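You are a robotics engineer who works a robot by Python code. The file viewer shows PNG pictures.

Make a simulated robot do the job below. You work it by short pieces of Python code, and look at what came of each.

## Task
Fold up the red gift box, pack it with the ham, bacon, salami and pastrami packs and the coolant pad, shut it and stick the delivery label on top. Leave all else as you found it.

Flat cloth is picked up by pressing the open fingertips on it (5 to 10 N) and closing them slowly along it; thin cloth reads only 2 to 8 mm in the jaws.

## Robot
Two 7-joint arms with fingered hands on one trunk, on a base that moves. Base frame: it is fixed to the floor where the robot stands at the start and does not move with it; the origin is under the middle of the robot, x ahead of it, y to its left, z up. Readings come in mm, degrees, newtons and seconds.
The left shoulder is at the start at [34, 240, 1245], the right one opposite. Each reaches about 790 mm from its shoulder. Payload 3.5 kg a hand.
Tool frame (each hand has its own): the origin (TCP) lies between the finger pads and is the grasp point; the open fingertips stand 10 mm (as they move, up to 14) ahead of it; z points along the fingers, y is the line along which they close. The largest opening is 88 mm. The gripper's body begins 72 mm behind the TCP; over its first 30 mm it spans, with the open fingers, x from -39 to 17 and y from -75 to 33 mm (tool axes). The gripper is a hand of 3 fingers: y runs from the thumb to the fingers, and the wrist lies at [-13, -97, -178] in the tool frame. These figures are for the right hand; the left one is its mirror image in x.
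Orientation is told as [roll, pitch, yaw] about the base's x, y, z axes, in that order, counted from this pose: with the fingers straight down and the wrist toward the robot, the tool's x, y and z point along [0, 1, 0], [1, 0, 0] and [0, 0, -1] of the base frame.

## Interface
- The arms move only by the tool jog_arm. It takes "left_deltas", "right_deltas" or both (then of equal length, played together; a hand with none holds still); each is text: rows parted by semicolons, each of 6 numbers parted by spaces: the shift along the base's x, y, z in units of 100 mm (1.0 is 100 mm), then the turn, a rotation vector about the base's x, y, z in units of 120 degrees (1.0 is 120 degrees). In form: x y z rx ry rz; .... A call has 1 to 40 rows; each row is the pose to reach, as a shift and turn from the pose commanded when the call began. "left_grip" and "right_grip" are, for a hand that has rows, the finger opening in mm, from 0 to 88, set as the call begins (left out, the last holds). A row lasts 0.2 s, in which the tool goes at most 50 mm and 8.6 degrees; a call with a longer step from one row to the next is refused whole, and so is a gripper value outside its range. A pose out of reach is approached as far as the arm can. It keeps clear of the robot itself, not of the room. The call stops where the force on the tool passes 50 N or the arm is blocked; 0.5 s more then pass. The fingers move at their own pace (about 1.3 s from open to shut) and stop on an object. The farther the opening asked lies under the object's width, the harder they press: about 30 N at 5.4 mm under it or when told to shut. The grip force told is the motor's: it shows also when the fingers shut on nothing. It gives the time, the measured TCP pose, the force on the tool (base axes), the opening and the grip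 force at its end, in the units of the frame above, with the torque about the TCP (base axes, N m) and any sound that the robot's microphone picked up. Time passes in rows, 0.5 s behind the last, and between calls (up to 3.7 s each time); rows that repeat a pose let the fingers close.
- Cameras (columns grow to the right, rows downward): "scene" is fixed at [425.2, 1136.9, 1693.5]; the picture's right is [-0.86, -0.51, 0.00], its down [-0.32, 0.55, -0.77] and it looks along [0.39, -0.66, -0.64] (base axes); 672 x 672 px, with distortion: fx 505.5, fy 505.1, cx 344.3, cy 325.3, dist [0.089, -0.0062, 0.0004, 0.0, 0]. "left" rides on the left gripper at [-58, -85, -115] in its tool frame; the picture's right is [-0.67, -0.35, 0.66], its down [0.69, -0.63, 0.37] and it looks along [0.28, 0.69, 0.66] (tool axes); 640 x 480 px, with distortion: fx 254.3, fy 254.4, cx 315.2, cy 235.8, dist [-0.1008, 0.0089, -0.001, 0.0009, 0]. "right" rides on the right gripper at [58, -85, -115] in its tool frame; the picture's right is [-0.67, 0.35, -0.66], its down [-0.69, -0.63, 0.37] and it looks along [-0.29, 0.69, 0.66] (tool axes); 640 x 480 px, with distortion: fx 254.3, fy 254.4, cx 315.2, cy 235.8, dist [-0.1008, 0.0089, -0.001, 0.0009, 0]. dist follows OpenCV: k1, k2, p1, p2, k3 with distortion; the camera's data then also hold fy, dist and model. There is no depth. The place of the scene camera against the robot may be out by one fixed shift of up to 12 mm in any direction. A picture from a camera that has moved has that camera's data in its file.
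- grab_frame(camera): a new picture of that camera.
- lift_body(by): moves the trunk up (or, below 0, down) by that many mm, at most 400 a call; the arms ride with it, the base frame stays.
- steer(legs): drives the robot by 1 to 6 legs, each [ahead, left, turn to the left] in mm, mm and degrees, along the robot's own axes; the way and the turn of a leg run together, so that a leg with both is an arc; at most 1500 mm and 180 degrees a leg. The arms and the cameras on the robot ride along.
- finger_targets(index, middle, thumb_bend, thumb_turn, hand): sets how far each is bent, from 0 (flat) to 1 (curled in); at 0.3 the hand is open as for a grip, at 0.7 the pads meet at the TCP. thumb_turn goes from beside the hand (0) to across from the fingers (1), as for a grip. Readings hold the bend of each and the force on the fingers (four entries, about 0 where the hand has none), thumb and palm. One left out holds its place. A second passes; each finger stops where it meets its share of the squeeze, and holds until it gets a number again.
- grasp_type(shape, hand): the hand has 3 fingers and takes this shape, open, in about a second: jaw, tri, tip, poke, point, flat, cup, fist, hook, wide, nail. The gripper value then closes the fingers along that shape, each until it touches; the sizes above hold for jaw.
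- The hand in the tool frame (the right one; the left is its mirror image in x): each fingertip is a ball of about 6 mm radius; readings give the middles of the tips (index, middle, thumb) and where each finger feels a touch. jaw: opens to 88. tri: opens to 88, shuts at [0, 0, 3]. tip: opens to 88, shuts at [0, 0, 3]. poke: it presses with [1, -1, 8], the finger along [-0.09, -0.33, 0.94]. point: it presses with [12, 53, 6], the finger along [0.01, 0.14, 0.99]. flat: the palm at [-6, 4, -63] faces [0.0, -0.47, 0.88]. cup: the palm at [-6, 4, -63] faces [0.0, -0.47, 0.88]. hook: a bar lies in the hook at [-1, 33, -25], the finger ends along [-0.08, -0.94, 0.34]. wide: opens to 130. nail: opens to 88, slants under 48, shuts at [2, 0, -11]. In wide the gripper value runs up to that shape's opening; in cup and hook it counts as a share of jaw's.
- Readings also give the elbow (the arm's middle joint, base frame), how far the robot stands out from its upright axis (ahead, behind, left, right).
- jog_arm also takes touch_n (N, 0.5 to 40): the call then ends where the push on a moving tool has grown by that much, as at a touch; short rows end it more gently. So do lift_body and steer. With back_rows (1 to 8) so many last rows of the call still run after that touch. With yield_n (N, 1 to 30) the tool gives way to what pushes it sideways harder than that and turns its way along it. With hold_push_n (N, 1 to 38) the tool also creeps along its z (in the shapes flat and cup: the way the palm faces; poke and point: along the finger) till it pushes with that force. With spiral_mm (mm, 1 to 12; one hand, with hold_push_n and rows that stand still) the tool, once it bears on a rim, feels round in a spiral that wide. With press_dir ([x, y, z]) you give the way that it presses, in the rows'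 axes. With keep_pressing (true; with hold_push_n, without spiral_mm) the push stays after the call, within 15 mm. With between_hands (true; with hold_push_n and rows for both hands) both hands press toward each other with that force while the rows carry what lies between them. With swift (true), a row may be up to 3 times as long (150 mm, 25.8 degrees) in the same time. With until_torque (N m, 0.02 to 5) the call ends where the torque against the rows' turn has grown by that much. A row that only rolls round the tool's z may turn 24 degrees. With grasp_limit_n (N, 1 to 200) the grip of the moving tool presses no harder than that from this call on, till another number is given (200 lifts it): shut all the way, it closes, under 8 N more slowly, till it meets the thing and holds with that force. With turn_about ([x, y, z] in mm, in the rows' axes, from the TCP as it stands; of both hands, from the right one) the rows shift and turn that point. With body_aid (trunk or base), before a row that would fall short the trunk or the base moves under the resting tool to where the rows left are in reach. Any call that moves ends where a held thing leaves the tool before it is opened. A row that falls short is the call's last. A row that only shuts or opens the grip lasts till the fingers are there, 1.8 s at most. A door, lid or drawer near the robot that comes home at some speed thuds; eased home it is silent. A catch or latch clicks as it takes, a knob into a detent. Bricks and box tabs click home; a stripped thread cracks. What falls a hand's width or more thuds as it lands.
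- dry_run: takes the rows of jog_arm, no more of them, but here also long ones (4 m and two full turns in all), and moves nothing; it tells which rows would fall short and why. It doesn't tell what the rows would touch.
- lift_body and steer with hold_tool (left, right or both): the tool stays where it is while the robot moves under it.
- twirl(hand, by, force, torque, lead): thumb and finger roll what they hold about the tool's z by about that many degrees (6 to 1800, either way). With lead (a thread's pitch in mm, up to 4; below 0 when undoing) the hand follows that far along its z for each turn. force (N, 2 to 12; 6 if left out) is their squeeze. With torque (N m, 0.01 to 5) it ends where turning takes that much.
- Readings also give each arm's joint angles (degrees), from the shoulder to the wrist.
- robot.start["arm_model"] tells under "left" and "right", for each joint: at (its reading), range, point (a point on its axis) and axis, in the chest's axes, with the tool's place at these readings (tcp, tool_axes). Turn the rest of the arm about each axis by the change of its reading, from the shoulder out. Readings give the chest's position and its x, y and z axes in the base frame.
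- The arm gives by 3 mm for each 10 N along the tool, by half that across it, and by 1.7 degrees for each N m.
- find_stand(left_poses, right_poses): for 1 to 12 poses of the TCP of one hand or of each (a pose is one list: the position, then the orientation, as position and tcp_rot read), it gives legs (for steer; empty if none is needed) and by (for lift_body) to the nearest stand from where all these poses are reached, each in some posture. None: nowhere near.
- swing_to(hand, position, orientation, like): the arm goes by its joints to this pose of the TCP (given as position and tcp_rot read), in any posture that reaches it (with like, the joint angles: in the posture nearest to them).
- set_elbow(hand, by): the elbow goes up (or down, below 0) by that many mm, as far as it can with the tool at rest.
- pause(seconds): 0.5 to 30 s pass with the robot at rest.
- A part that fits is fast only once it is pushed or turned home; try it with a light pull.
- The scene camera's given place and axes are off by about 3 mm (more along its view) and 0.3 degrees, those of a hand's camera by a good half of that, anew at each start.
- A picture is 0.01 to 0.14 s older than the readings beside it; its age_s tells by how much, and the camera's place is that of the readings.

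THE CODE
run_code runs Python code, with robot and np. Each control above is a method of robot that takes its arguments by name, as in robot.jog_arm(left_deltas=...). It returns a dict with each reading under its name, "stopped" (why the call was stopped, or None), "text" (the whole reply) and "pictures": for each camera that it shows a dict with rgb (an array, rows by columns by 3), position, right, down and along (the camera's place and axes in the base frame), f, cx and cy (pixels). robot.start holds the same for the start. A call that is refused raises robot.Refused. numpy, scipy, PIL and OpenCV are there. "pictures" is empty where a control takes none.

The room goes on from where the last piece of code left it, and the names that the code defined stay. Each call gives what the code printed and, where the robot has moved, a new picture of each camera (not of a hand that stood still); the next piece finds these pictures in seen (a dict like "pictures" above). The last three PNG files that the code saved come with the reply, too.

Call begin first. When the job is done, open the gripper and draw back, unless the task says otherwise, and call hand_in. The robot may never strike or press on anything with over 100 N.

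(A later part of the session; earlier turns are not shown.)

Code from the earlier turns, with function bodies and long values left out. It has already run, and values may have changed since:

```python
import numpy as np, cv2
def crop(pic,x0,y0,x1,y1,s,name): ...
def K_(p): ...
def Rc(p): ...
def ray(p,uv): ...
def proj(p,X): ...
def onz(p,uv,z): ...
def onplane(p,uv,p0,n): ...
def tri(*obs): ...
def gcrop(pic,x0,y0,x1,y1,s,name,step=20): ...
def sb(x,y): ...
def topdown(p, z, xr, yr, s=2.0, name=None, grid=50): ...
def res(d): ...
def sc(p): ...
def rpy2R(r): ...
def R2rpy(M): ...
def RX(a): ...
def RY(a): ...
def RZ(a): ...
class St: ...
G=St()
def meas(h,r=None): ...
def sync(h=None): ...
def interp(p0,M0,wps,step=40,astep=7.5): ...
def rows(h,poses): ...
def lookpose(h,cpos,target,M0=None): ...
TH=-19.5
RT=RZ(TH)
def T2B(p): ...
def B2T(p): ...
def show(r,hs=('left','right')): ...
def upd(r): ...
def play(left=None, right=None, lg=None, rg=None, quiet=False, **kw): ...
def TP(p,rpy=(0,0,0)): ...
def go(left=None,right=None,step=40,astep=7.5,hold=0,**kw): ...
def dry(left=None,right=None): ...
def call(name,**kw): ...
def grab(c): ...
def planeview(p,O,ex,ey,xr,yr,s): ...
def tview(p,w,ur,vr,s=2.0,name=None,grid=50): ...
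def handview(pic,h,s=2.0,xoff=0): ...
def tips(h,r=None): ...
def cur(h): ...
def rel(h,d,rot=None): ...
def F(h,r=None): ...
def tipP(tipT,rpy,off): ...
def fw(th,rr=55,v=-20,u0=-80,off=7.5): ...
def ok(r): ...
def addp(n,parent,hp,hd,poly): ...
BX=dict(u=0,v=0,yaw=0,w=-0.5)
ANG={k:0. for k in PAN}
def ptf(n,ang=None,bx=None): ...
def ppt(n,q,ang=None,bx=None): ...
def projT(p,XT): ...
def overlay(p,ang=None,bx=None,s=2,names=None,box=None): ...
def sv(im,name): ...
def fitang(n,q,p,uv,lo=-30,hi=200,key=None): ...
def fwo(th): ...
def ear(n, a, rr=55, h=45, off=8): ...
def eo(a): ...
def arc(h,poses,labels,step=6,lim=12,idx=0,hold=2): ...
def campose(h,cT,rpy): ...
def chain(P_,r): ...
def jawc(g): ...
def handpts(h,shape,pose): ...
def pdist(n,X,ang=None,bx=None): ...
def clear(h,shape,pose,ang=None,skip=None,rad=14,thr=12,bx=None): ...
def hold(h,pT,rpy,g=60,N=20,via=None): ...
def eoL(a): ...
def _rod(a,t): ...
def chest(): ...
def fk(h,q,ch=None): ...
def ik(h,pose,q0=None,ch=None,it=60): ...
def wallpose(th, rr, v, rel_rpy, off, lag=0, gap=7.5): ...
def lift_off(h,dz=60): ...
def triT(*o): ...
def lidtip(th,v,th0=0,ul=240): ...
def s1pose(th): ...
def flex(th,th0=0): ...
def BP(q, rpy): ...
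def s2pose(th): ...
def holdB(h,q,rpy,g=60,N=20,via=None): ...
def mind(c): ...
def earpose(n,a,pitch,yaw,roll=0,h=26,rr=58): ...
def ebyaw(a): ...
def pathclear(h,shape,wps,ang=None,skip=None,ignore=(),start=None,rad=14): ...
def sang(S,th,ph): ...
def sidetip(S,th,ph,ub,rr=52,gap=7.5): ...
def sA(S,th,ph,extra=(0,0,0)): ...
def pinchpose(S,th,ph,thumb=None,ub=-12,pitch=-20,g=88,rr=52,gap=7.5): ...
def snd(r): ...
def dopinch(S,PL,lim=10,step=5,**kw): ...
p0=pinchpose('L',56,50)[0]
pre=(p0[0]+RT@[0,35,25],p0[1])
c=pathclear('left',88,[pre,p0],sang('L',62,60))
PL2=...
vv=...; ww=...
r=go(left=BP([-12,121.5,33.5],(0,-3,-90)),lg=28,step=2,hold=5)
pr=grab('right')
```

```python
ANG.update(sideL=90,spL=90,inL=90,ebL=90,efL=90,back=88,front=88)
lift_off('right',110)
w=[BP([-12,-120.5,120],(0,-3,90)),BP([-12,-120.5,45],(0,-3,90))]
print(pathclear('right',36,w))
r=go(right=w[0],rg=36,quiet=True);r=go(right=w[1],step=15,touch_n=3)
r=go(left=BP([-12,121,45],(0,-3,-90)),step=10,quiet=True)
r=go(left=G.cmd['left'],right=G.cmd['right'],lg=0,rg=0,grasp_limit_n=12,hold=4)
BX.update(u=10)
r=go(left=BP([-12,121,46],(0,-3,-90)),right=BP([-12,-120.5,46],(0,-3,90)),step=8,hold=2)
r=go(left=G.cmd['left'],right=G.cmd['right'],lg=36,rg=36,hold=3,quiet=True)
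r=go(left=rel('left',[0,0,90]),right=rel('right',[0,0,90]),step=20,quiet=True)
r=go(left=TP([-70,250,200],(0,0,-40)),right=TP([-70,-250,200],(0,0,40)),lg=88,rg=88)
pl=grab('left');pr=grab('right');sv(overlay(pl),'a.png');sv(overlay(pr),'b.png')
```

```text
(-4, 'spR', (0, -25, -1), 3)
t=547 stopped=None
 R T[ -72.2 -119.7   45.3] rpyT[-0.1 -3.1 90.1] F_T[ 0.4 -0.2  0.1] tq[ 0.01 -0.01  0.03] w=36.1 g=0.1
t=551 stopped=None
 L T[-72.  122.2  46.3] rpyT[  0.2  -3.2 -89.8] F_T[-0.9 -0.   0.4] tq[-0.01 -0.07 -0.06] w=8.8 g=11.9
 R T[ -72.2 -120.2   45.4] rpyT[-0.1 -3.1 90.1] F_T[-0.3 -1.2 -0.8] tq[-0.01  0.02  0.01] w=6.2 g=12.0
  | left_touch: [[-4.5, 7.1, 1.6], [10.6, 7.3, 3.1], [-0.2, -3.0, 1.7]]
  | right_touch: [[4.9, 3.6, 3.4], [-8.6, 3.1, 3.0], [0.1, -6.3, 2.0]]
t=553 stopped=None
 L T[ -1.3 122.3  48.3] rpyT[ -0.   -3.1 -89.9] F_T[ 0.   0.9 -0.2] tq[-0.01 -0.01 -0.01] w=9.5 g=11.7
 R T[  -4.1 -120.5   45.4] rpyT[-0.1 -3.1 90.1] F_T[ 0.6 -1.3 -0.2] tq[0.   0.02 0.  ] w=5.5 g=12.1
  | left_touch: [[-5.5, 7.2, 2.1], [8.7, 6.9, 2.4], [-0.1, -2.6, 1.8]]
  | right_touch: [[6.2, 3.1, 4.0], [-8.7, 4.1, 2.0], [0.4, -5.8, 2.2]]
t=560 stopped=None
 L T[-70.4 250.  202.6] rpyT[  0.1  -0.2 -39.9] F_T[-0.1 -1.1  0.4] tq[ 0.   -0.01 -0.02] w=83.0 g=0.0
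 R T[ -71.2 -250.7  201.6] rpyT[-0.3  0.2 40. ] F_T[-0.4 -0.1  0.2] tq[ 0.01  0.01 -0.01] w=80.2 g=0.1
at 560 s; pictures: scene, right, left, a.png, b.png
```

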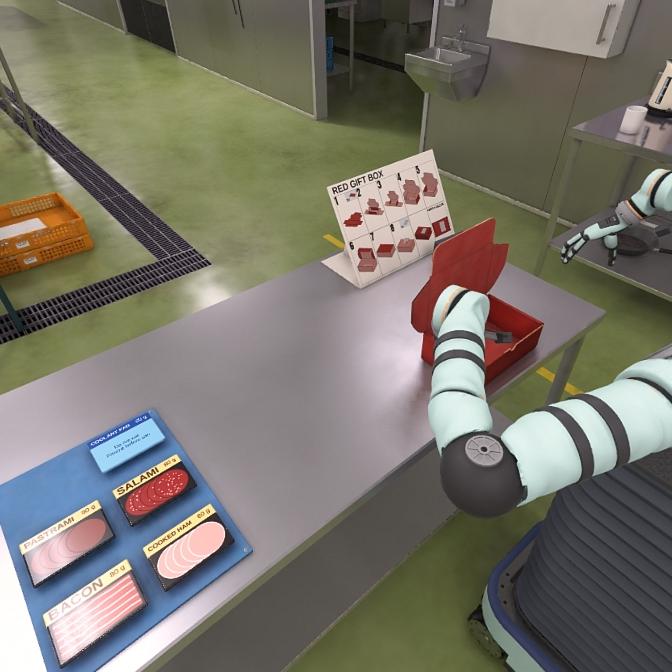

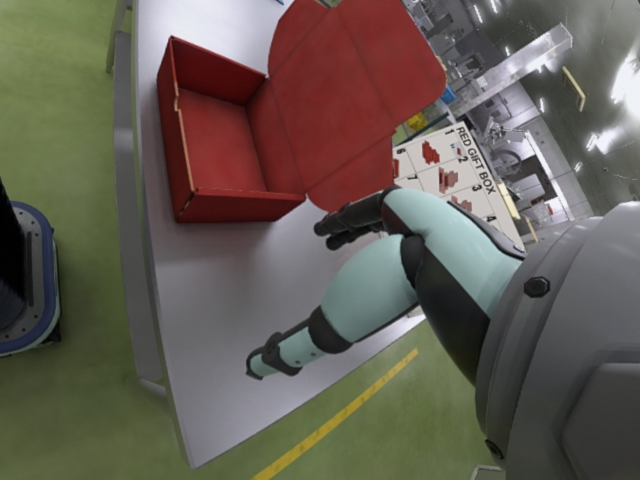

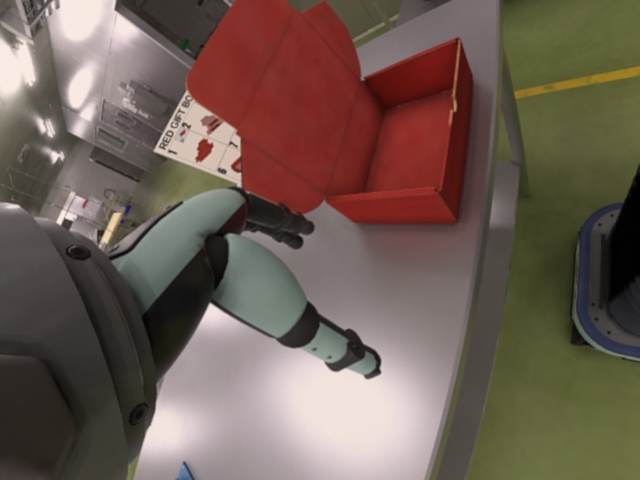

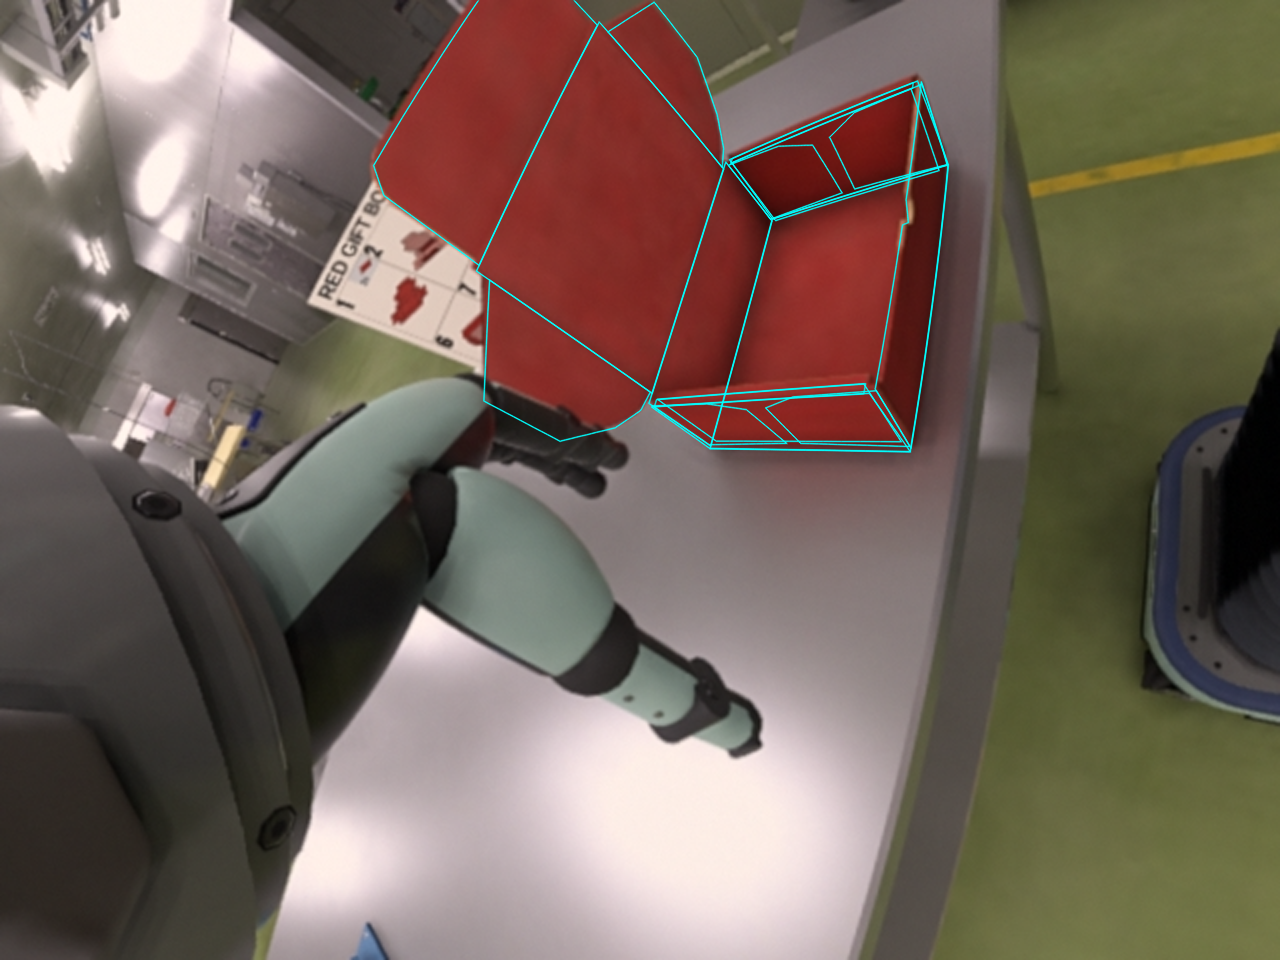

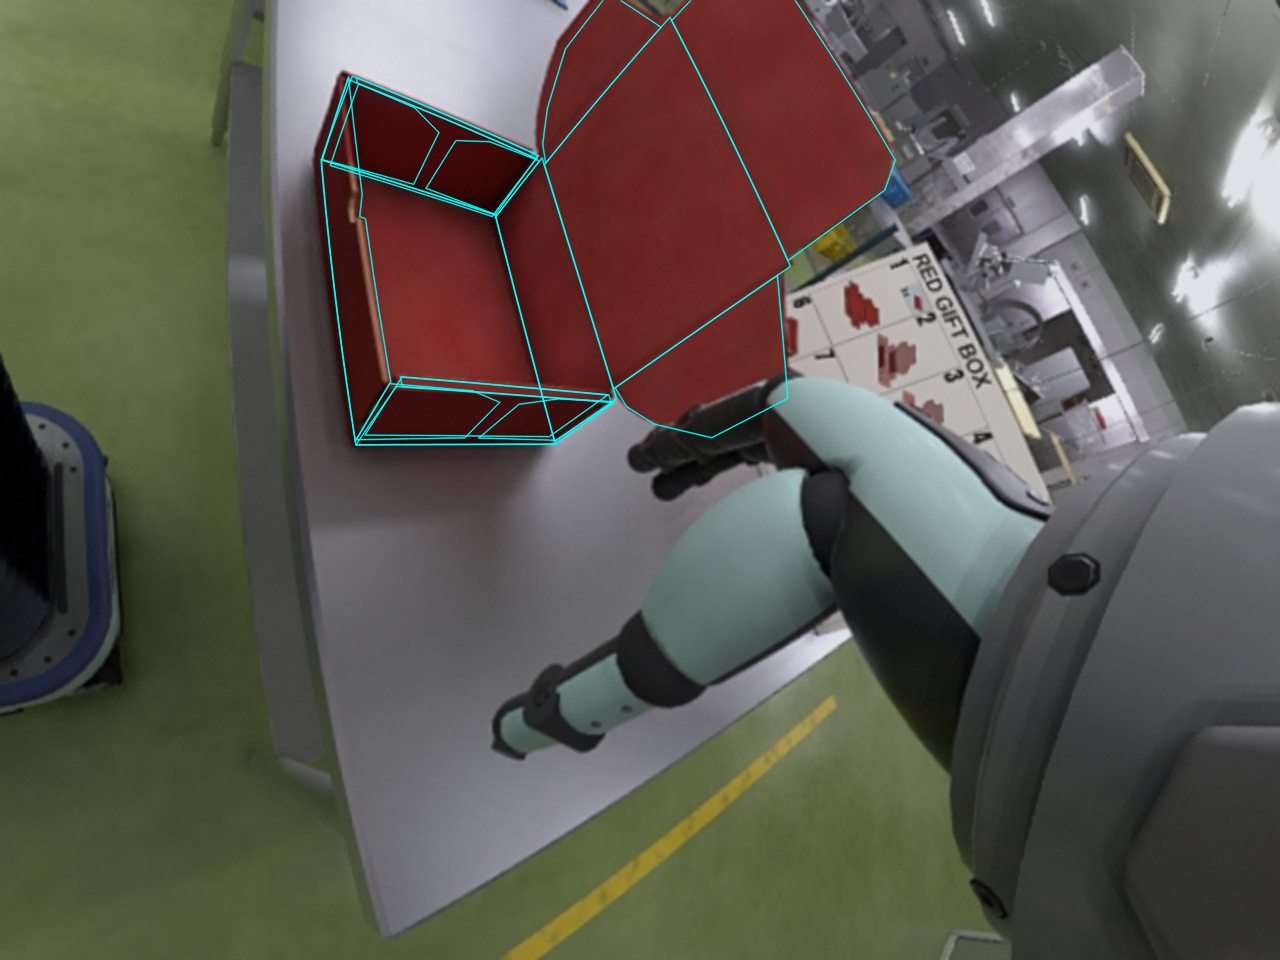

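```python
def rob(): 
    r=G.last;return B2T([*r['robot x, y, heading'][:2],0])[:2],r['robot x, y, heading'][2]-TH
def drive(u,v):
    p,hd=rob();d=RZ(-hd)@np.array([u-p[0],v-p[1],0])
    r=upd(robot.steer(legs=[[float(d[0]),float(d[1]),float(-hd) if abs(hd)>0.7 else 0.]]));sync()
    print('robot',rob(),r['stopped'],snd(r));return r
r=go(left=TP([-90,230,230],(0,0,-20)),right=TP([-90,-230,230],(0,0,20)),quiet=True)
drive(-450,850)
r=go(left=TP([20,1060,170],(0,0,-25)),right=TP([20,650,170],(0,0,25)))
pl=grab('left');pr=grab('right')
tview(pl,22,(-80,420),(660,1060),2.2,'a.png');tview(pr,22,(-80,420),(660,1060),2.2,'b.png');
```

```text
robot (array([-449.3,  841.3]), -0.3000000000000007) None []
t=570 stopped=None
 L T[  19.5 1059.4  169.6] rpyT[  0.   0. -25.] F_T[ 0.4 -0.3  0.1] tq[ 0.   -0.01  0.  ] w=83.0 g=0.0
 R T[ 20.6 648.4 170.8] rpyT[ 0.1  0.3 25.2] F_T[0.1 0.  0.2] tq[ 0.01 -0.04  0.01] w=80.2 g=0.0
at 570 s; pictures: scene, right, left, a.png, b.png
```

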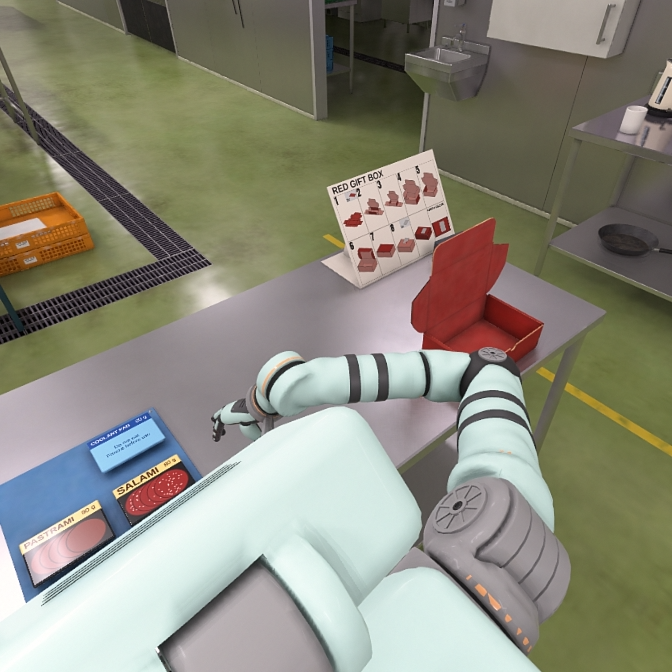

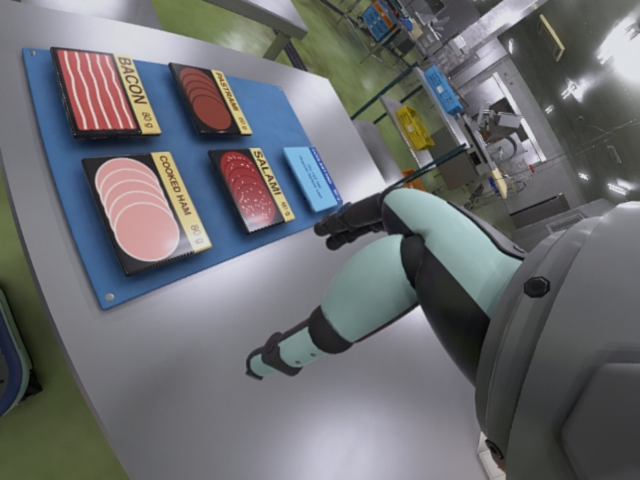

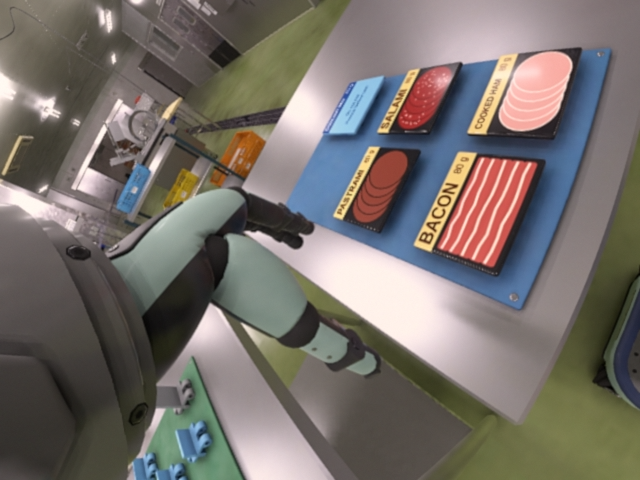

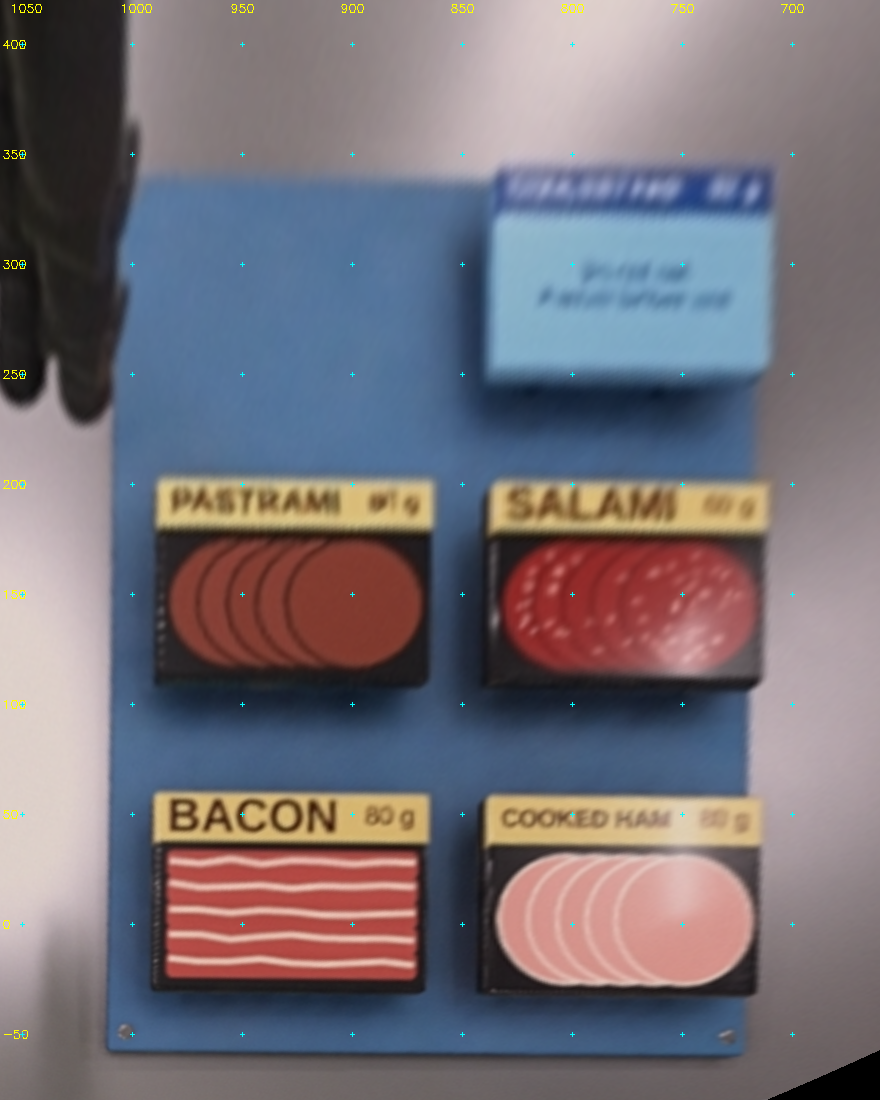

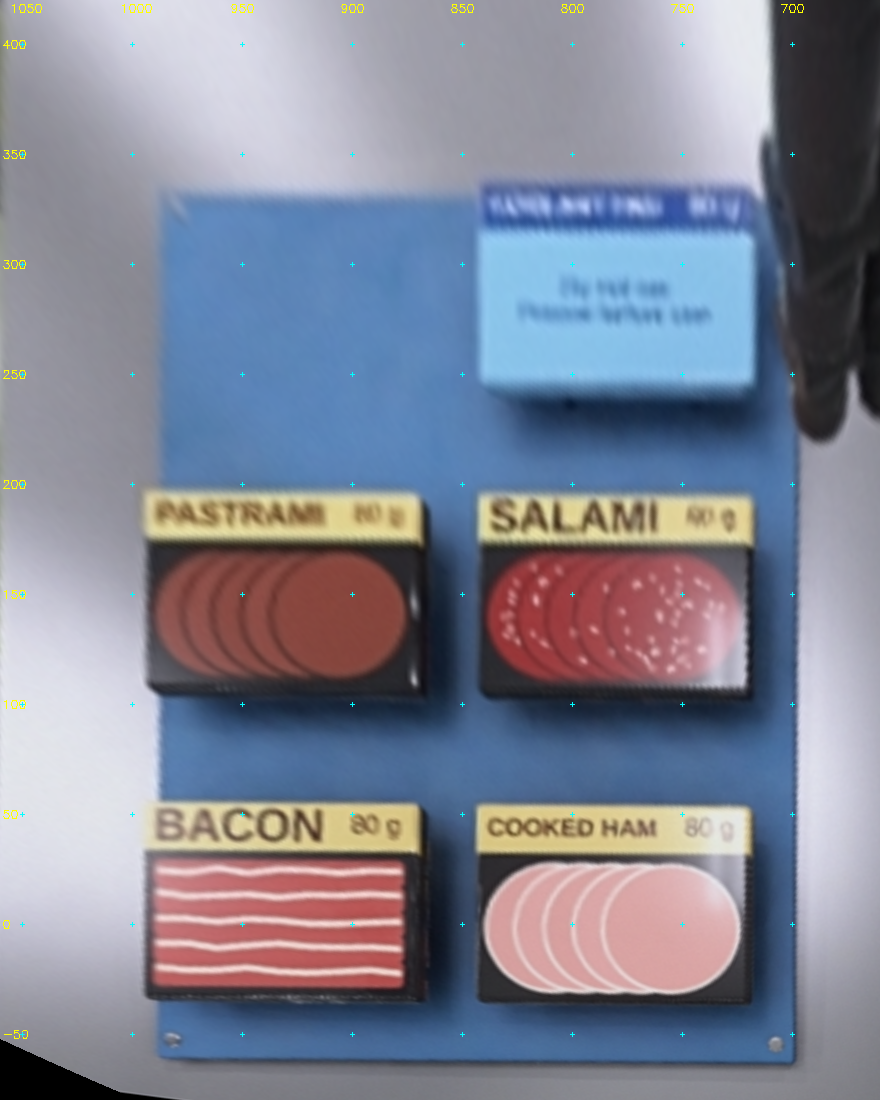

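```python
PLa,PRa=pl,pr
cp=campose('right',[-190,700,45],(0,-30,10));print(B2T(cp[0]),ik('right',cp)[1:]);dry(right=[TP([-60,640,120],(0,-20,15)),cp])
X,Rr,Qt=handpts('right',88,cp);i=np.argmin(X[:,2]-Rr);print(X[i],Rr[i])
```

```text
[-50.8 665.6 -12.1] (np.float64(0.07719898150615145), array([-409.8,  420. ,  162.6]), array([-218.7,  623.2,   93.6]))
every row is in reach
[-93.  658.2 -38. ] 7
at 572 s; pictures: scene
```

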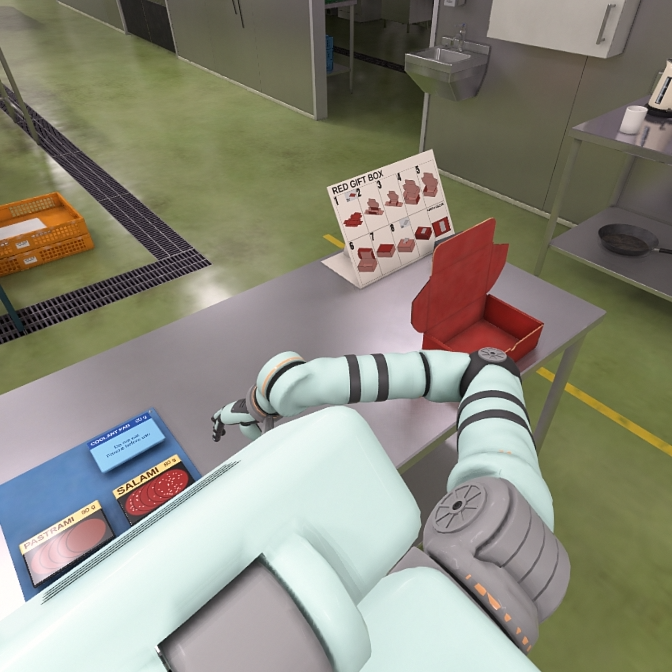

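```python
cp=campose('right',[-170,660,70],(0,-55,20))
w=[TP([-20,640,130],(0,-30,20)),cp]
lo=min((lambda X,Rr,Q:(X[:,2]-Rr).min())(*handpts('right',88,p)) for p in interp(*G.cmd['right'],w));print(lo,B2T(cp[0]))
rr=dry(right=w)
if lo>12 and 'every row' in rr['text']:
    r=go(right=w,hold=1)
    pr=grab('right');sv(cv2.resize(pr['rgb'][0:260,140:440],None,fx=4,fy=4,interpolation=cv2.INTER_CUBIC),'a.png')
```

```text
25.135454933393326 [-15.8 654.4  73.7]
every row is in reach
t=576 stopped=None
 R T[-14.6 653.9  74.2] rpyT[  0.  -55.1  20. ] F_T[0.1 0.1 0.3] tq[ 0.01  0.03 -0.01] w=80.2 g=0.0
at 576 s; pictures: scene, right, a.png
```

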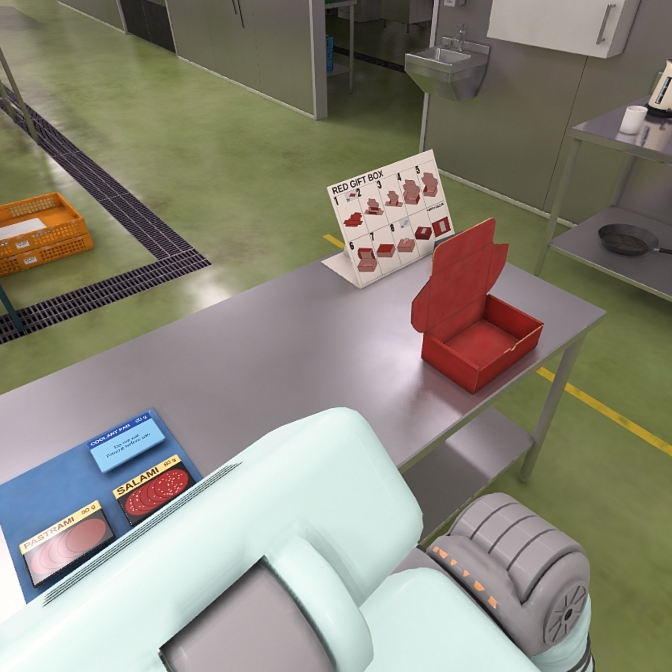

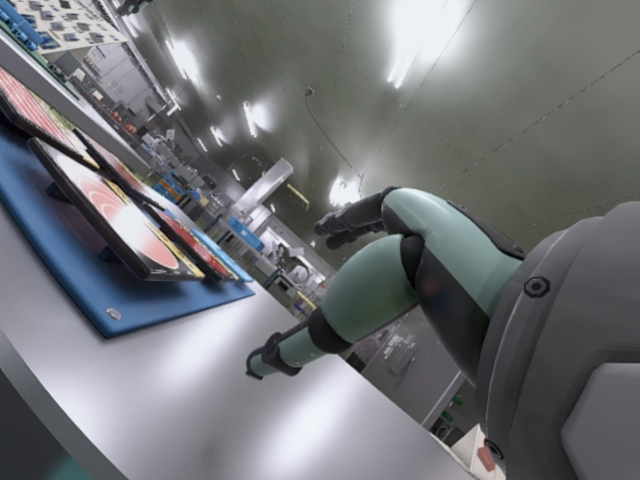

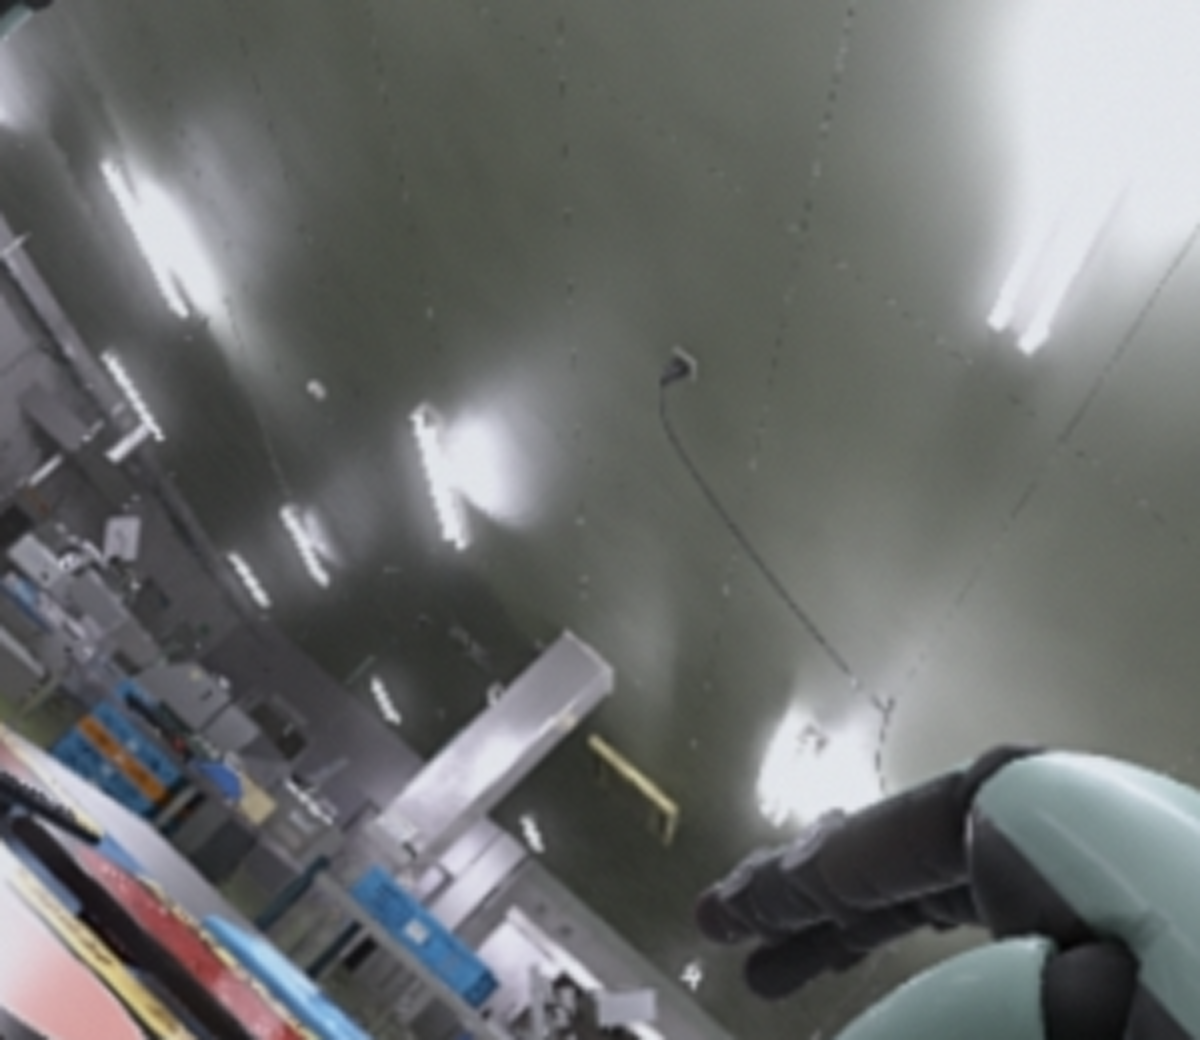

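```python
im=planeview(pr,T2B([-33,0,0]),RT@[0,-1,0],[0,0,1],(-900,-680),(-15,60),5)
for w_ in range(-10,60,10): cv2.line(im,(0,int((60-w_)*5)),(25,int((60-w_)*5)),(255,255,0),1);cv2.putText(im,str(w_),(28,int((60-w_)*5)+4),0,0.4,(255,255,0),1)
sv(im,'a.png')
gcrop(PLa,310,30,620,320,4,'b.png');gcrop(PRa,10,30,360,320,3.5,'c.png')
```

```text
at 576 s; pictures: a.png, b.png, c.png
```

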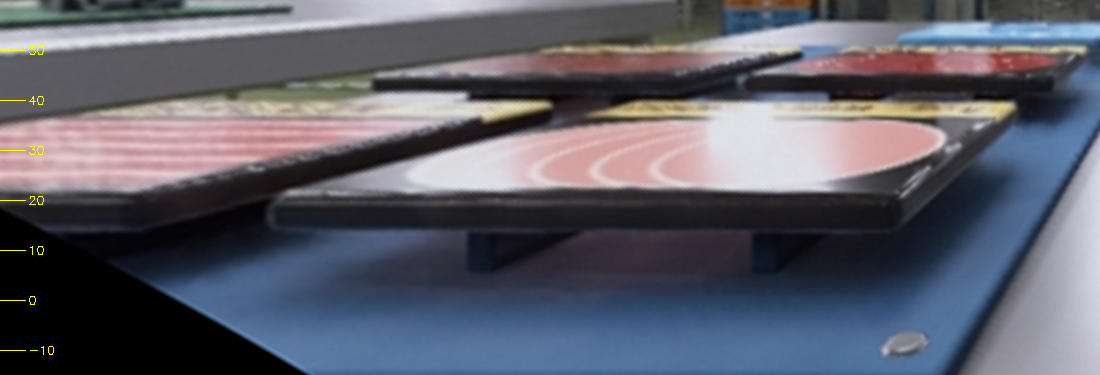

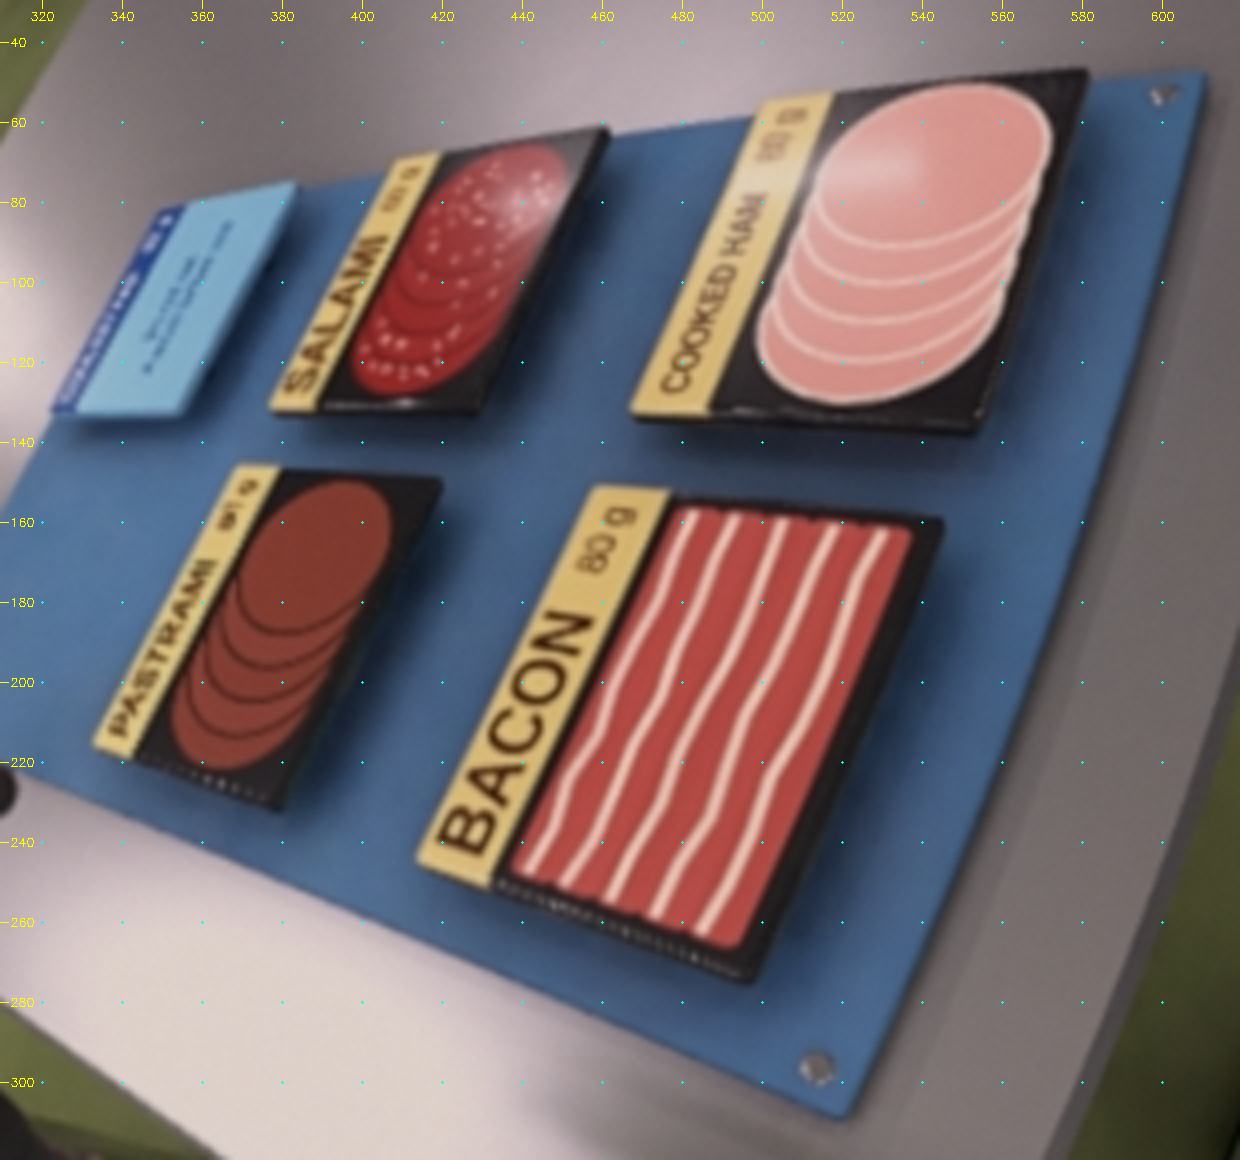

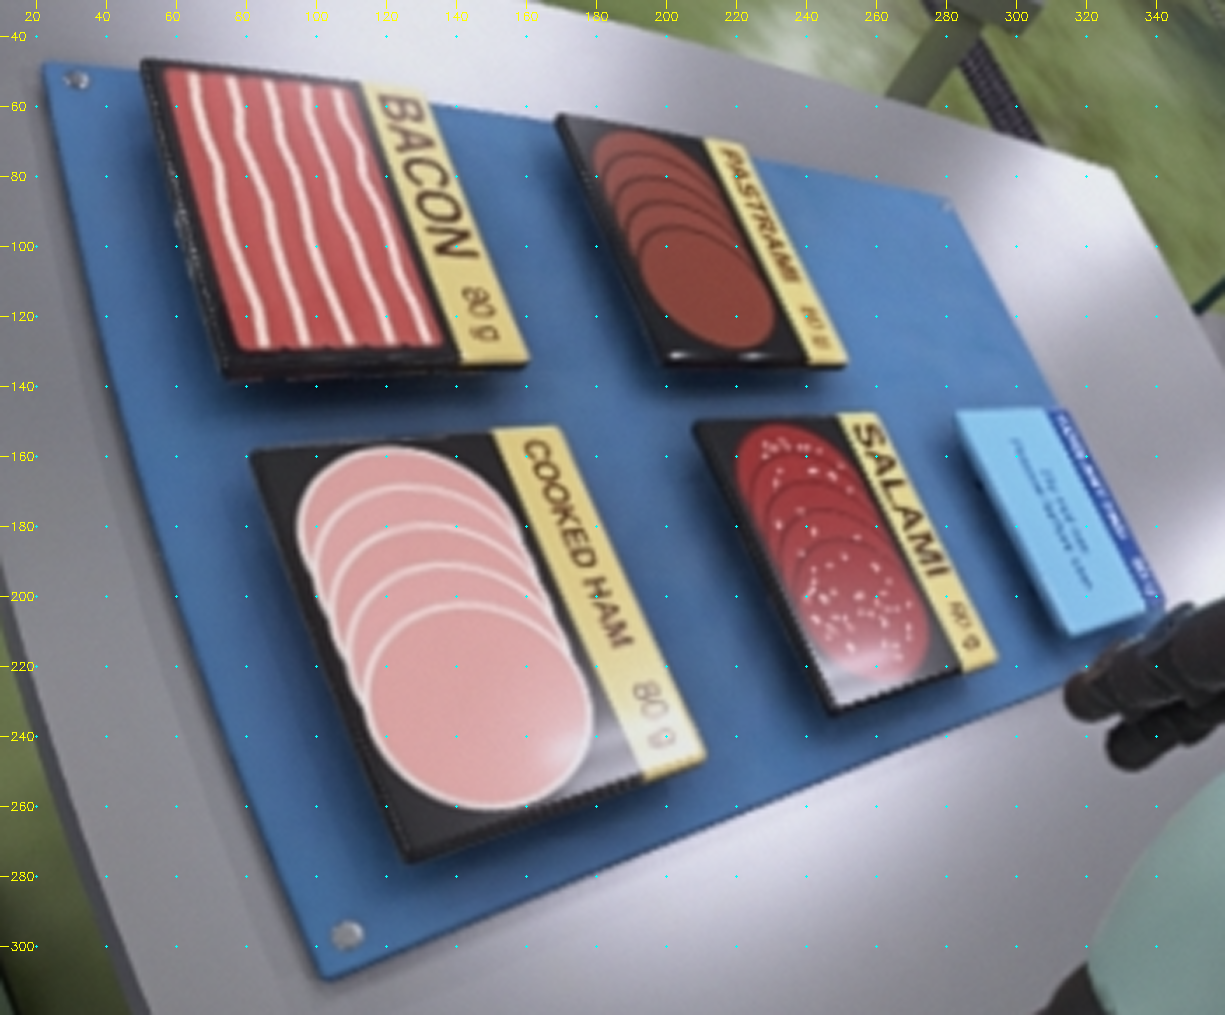

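```python
C={'ham':[((581,47),(126,276)),((500,54.5),(211.5,245.5)),((467,132),(169,151.5)),((553,137),(81,158.5))],
'bacon':[((545,160),(73.5,137.5)),((458,151),(161,133)),((413,244),(131,55)),((497,274),(50,47))],
'salami':[((461,61.5),(248,233)),((408.5,69),(294.5,218)),((376.5,131.5),(259,147.5)),((428,132.5),(207.5,150.5))],
'pastrami':[((419.5,149.5),(198.5,134)),((368.5,145.5),(251.5,133.5)),((332.5,215),(221,70)),((379,232),(168.5,62.5))],
'cool':[((383.5,75),(316,211.5)),((348,81.5),(343,203)),((322,132),(314,146.5)),((355,133),(282.5,147.5))]}
PK={}
for k,v in C.items():
    X=np.array([triT((PLa,a),(PRa,b))[0] for a,b in v]);e=[triT((PLa,a),(PRa,b))[1][0] for a,b in v]
    PK[k]=X.mean(0);print(k,X.round(1).tolist(),e,'c',X.mean(0),'size',(X[1]-X[0]+X[2]-X[3])/2,(X[3]-X[0]+X[2]-X[1])/2)
print('board',triT((PLa,(600.5,53)),(PRa,(108.5,297))),triT((PLa,(513.5,296.5)),(PRa,(31.5,52.5))))
```

```text
ham [[-33.8, 719.2, 23.3], [53.5, 719.2, 25.8], [54.6, 841.3, 25.3], [-32.7, 842.3, 23.3]] [2.1, 2.0, 1.8, 2.1] c [ 10.4 780.5  24.4] size [87.3 -0.5  2.3] [  1.  122.6  -0.2]
bacon [[-32.7, 868.2, 21.7], [55.2, 867.9, 24.8], [56.1, 990.3, 26.6], [-31.8, 990.1, 24.5]] [2.4, 2.0, 1.6, 2.1] c [ 11.7 929.1  24.4] size [87.9 -0.1  2.6] [  0.9 122.2   2.3]
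salami [[105.9, 719.4, 24.4], [192.0, 717.8, 26.7], [193.1, 840.8, 26.2], [106.3, 841.2, 23.3]] [1.9, 2.6, 2.2, 2.2] c [149.3 779.8  25.2] size [86.5 -1.   2.5] [  0.7 122.4  -0.8]
pastrami [[106.0, 867.9, 22.9], [193.4, 867.0, 26.2], [192.1, 989.3, 29.2], [106.7, 989.7, 24.5]] [3.1, 3.1, 2.1, 1.5] c [149.5 928.5  25.7] size [86.4 -0.7  4. ] [ -0.3 122.    2.3]
cool [[246.2, 716.7, 24.8], [334.8, 715.5, 25.5], [330.4, 838.9, 27.5], [244.4, 840.0, 23.9]] [2.0, 4.3, 2.1, 0.5] c [289.  777.8  25.4] size [87.4 -1.1  2.1] [ -3.1 123.3   0.5]
board (array([-51.1, 710. ,   5.5]), [2.0, 2.0]) (array([ -48.4, 1000.8,    6.1]), [2.2, 2.2])
at 576 s; pictures: none, as the robot has not moved
```

```python
r=go(right=[TP([-20,640,150],(0,-20,15)),TP([11,700,130],(0,0,0))],left=TP([11,1020,150],(0,0,0)),quiet=True)
for h in('right','left'):
    upd(robot.grasp_type(shape='wide',hand=h))
    for g in (110,100,90,84,106):
        r=go(**{h:G.cmd[h],h[0]+'g':g},hold=3,quiet=True);print(h,g,r[h+'_width'],r[h+'_fingertips'])
```

```text
right 110 109.4 [[5.6, 61.5, -4.4], [-10.0, 60.5, -2.9], [-0.3, -61.2, -4.6]]
right 100 101.2 [[4.4, 55.4, -1.0], [-8.4, 56.6, 0.0], [-0.1, -55.8, -2.5]]
right 90 89.0 [[5.3, 49.7, 2.0], [-8.8, 50.6, 2.7], [0.1, -51.1, 0.6]]
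right 84 84.6 [[5.0, 48.0, 3.7], [-8.7, 48.1, 3.9], [-0.1, -48.5, 2.1]]
right 106 100.7 [[4.2, 55.0, 0.2], [-9.5, 59.0, -1.6], [0.3, -60.1, -3.8]]
left 110 110.0 [[-5.1, 60.2, -5.0], [8.7, 61.0, -2.9], [0.0, -61.1, -5.2]]
left 100 101.0 [[-5.2, 56.2, -2.5], [8.0, 54.5, 0.2], [-0.2, -55.6, -2.0]]
left 90 82.0 [[-5.2, 51.2, 2.2], [8.6, 51.0, 3.0], [-0.3, -50.7, 1.3]]
left 84 85.2 [[-4.8, 47.7, 2.9], [9.0, 48.5, 3.2], [0.1, -49.1, 2.1]]
left 106 105.2 [[-5.7, 59.0, -2.9], [8.8, 59.4, -2.1], [-0.1, -58.7, -2.8]]
at 603 s; pictures: scene, right, left
```

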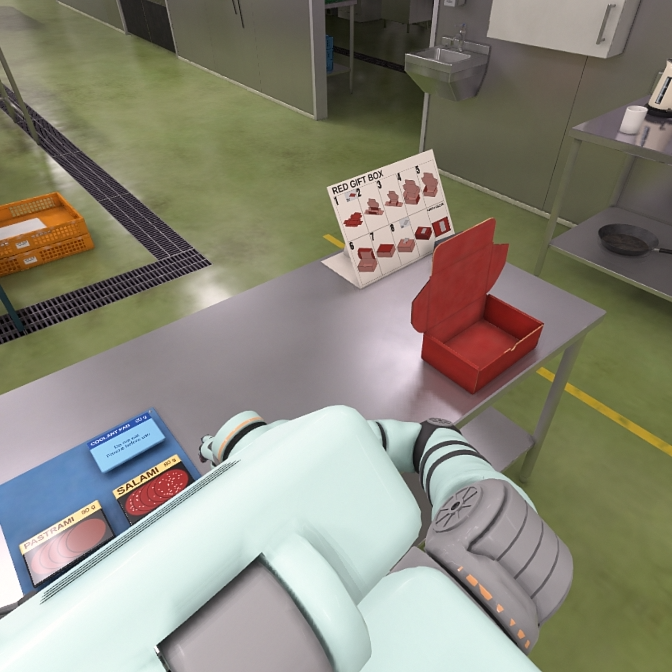

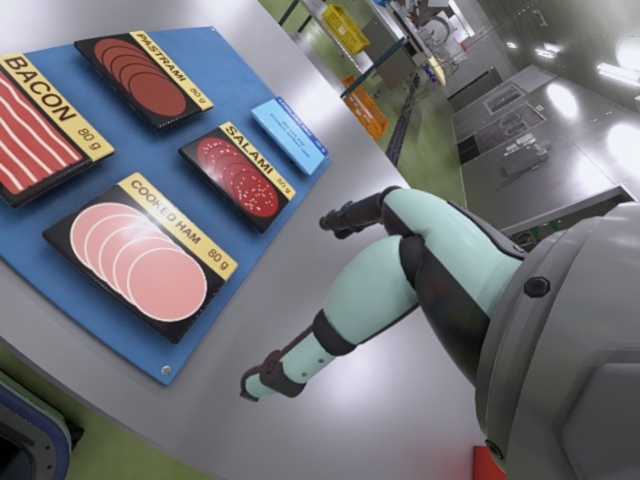

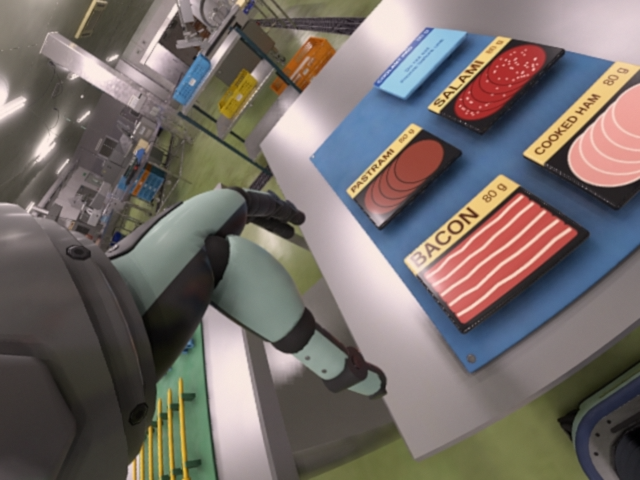

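```python
print(rob(), PK)
for h in ['left','right']:
    print(h, cur(h))
import inspect
pl=grab('left'); pr=grab('right'); ps=grab('scene')
from PIL import Image
Image.fromarray(np.hstack([pl['rgb'],pr['rgb']])).save('hands.png')
Image.fromarray(ps['rgb']).save('scene.png')
```

```text
(array([-449.3,  841.2]), -0.3000000000000007) {'ham': array([ 10.4, 780.5,  24.4]), 'bacon': array([ 11.7, 929.1,  24.4]), 'salami': array([149.3, 779.8,  25.2]), 'pastrami': array([149.5, 928.5,  25.7]), 'cool': array([289. , 777.8,  25.4])}
left (array([  11., 1020.,  150.]), array([[ 0.,  1., -0.],
       [ 1., -0., -0.],
       [ 0.,  0., -1.]]))
right (array([ 11., 700., 130.]), array([[ 0.,  1., -0.],
       [ 1., -0., -0.],
       [-0., -0., -1.]]))
at 603 s; pictures: hands.png, scene.png
```

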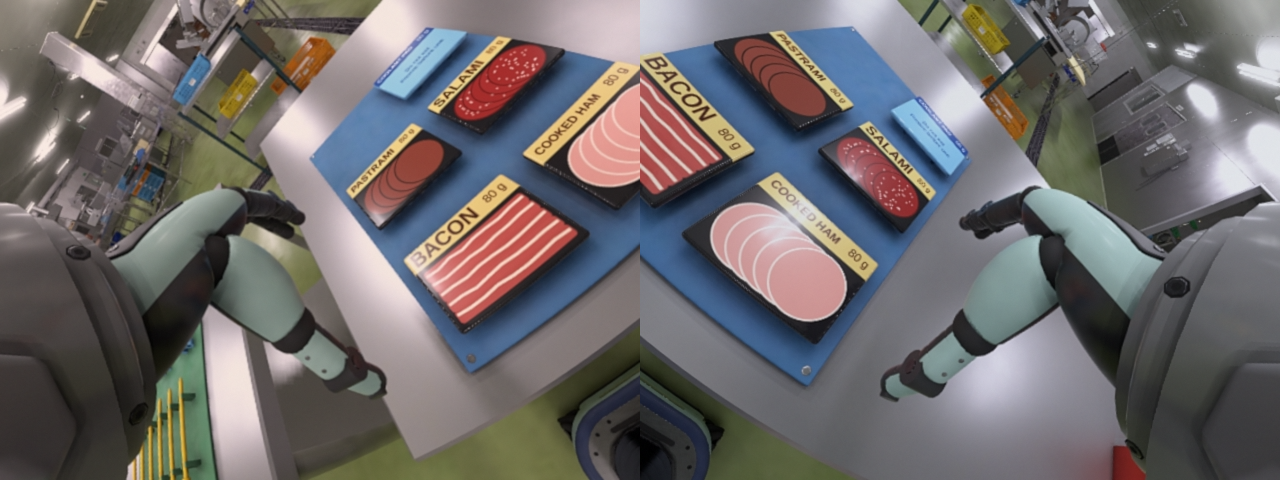

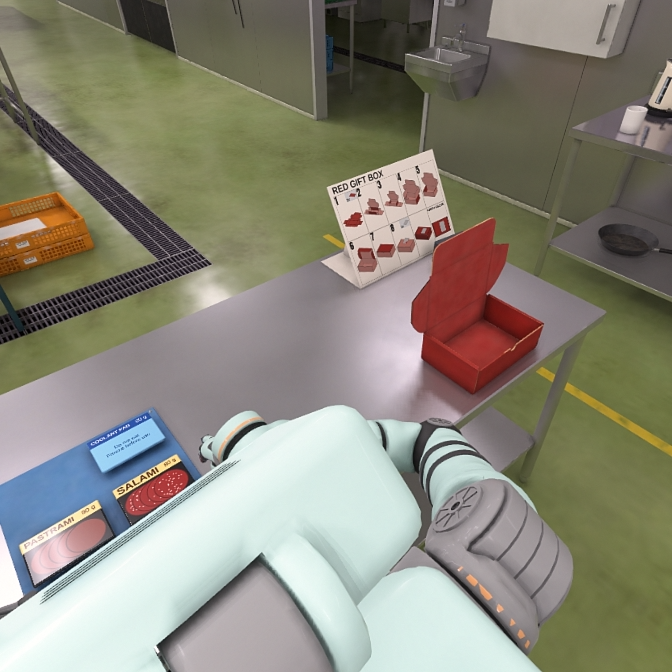

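```python
print(tips('right'), tips('left'))
print(G.last['right_fingertips'])
dry(right=[TP([11,780.5,100]),TP([11,780.5,20])])
dry(left=[TP([11,929,100]),TP([11,929,20])])
print(G.last['text'])
```

```text
[[ 66.6 703.3 130.2]
 [ 70.7 689.6 132. ]
 [-48.5 699.2 134.2]] [[  69.2 1014.8  153.6]
 [  69.5 1029.3  152.8]
 [ -48.6 1019.8  153.5]]
[[4.2, 55.0, 0.2], [-9.5, 59.0, -1.6], [0.3, -60.1, -3.8]]
every row is in reach
every row is in reach
t: 603.0
left_position: [948.1, 1135.3, 972.7]
left_tcp_rot: [-0.1, 0.0, -19.2]
left_contact_force: [-0.6, -0.6, 0.2]
left_mean force: [0.22, -0.27, -0.26]
left_wrist_torque: [-0.01, 0.02, -0.02]
left_width: 105.2
left_grip_force: 0.1
left_shape: wide
left_bend: [0.24, 0.24, 0.03, 1.0]
left_finger forces: [0.0, 0.1, 0.0, 0.0, 0.1, 0.1]
left_fingertips: [[-5.7, 59.0, -2.9], [8.8, 59.4, -2.1], [-0.1, -58.7, -2.8]]
left_joint angles: [46.2, 55.1, -47.9, 123.7, 66.9, -102.6, 100.0]
left_elbow: [822.3, 1464.7, 1115.9]
right_position: [842.3, 832.0, 952.4]
right_tcp_rot: [0.2, 0.0, -19.4]
right_contact_force: [-0.5, 0.0, -0.2]
right_mean force: [0.04, 0.27, -0.15]
right_wrist_torque: [-0.05, -0.02, 0.01]
right_width: 100.7
right_grip_force: 0.1
right_shape: wide
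right_bend: [0.25, 0.24, 0.0, 1.0]
right_finger forces: [0.1, 0.0, 0.1, 0.1, 0.0, 0.0]
right_fingertips: [[4.2, 55.0, 0.2], [-9.5, 59.0, -1.6], [0.3, -60.1, -3.8]]
right_joint angles: [39.2, 40.1, -41.0, 119.6, 61.0, -112.0, 96.1]
right_elbow: [537.3, 672.4, 1051.7]
left joints allow a turn about the tool's z of: [310.0, -40.0]
trunk travel left (down, up): [-303.0, 152.0]
robot x, y, heading: [455.3, 1119.9, -19.8]
stands out: [532.0, 245.0, 517.0, 469.0]
chest position: [447.7, 1123.4, 1227.0]
chest axes: [[0.9398, -0.3357, -0.0643], [0.3363, 0.9417, -0.0002], [0.0607, -0.0214, 0.9979]]
at 603 s; pictures: scene
```

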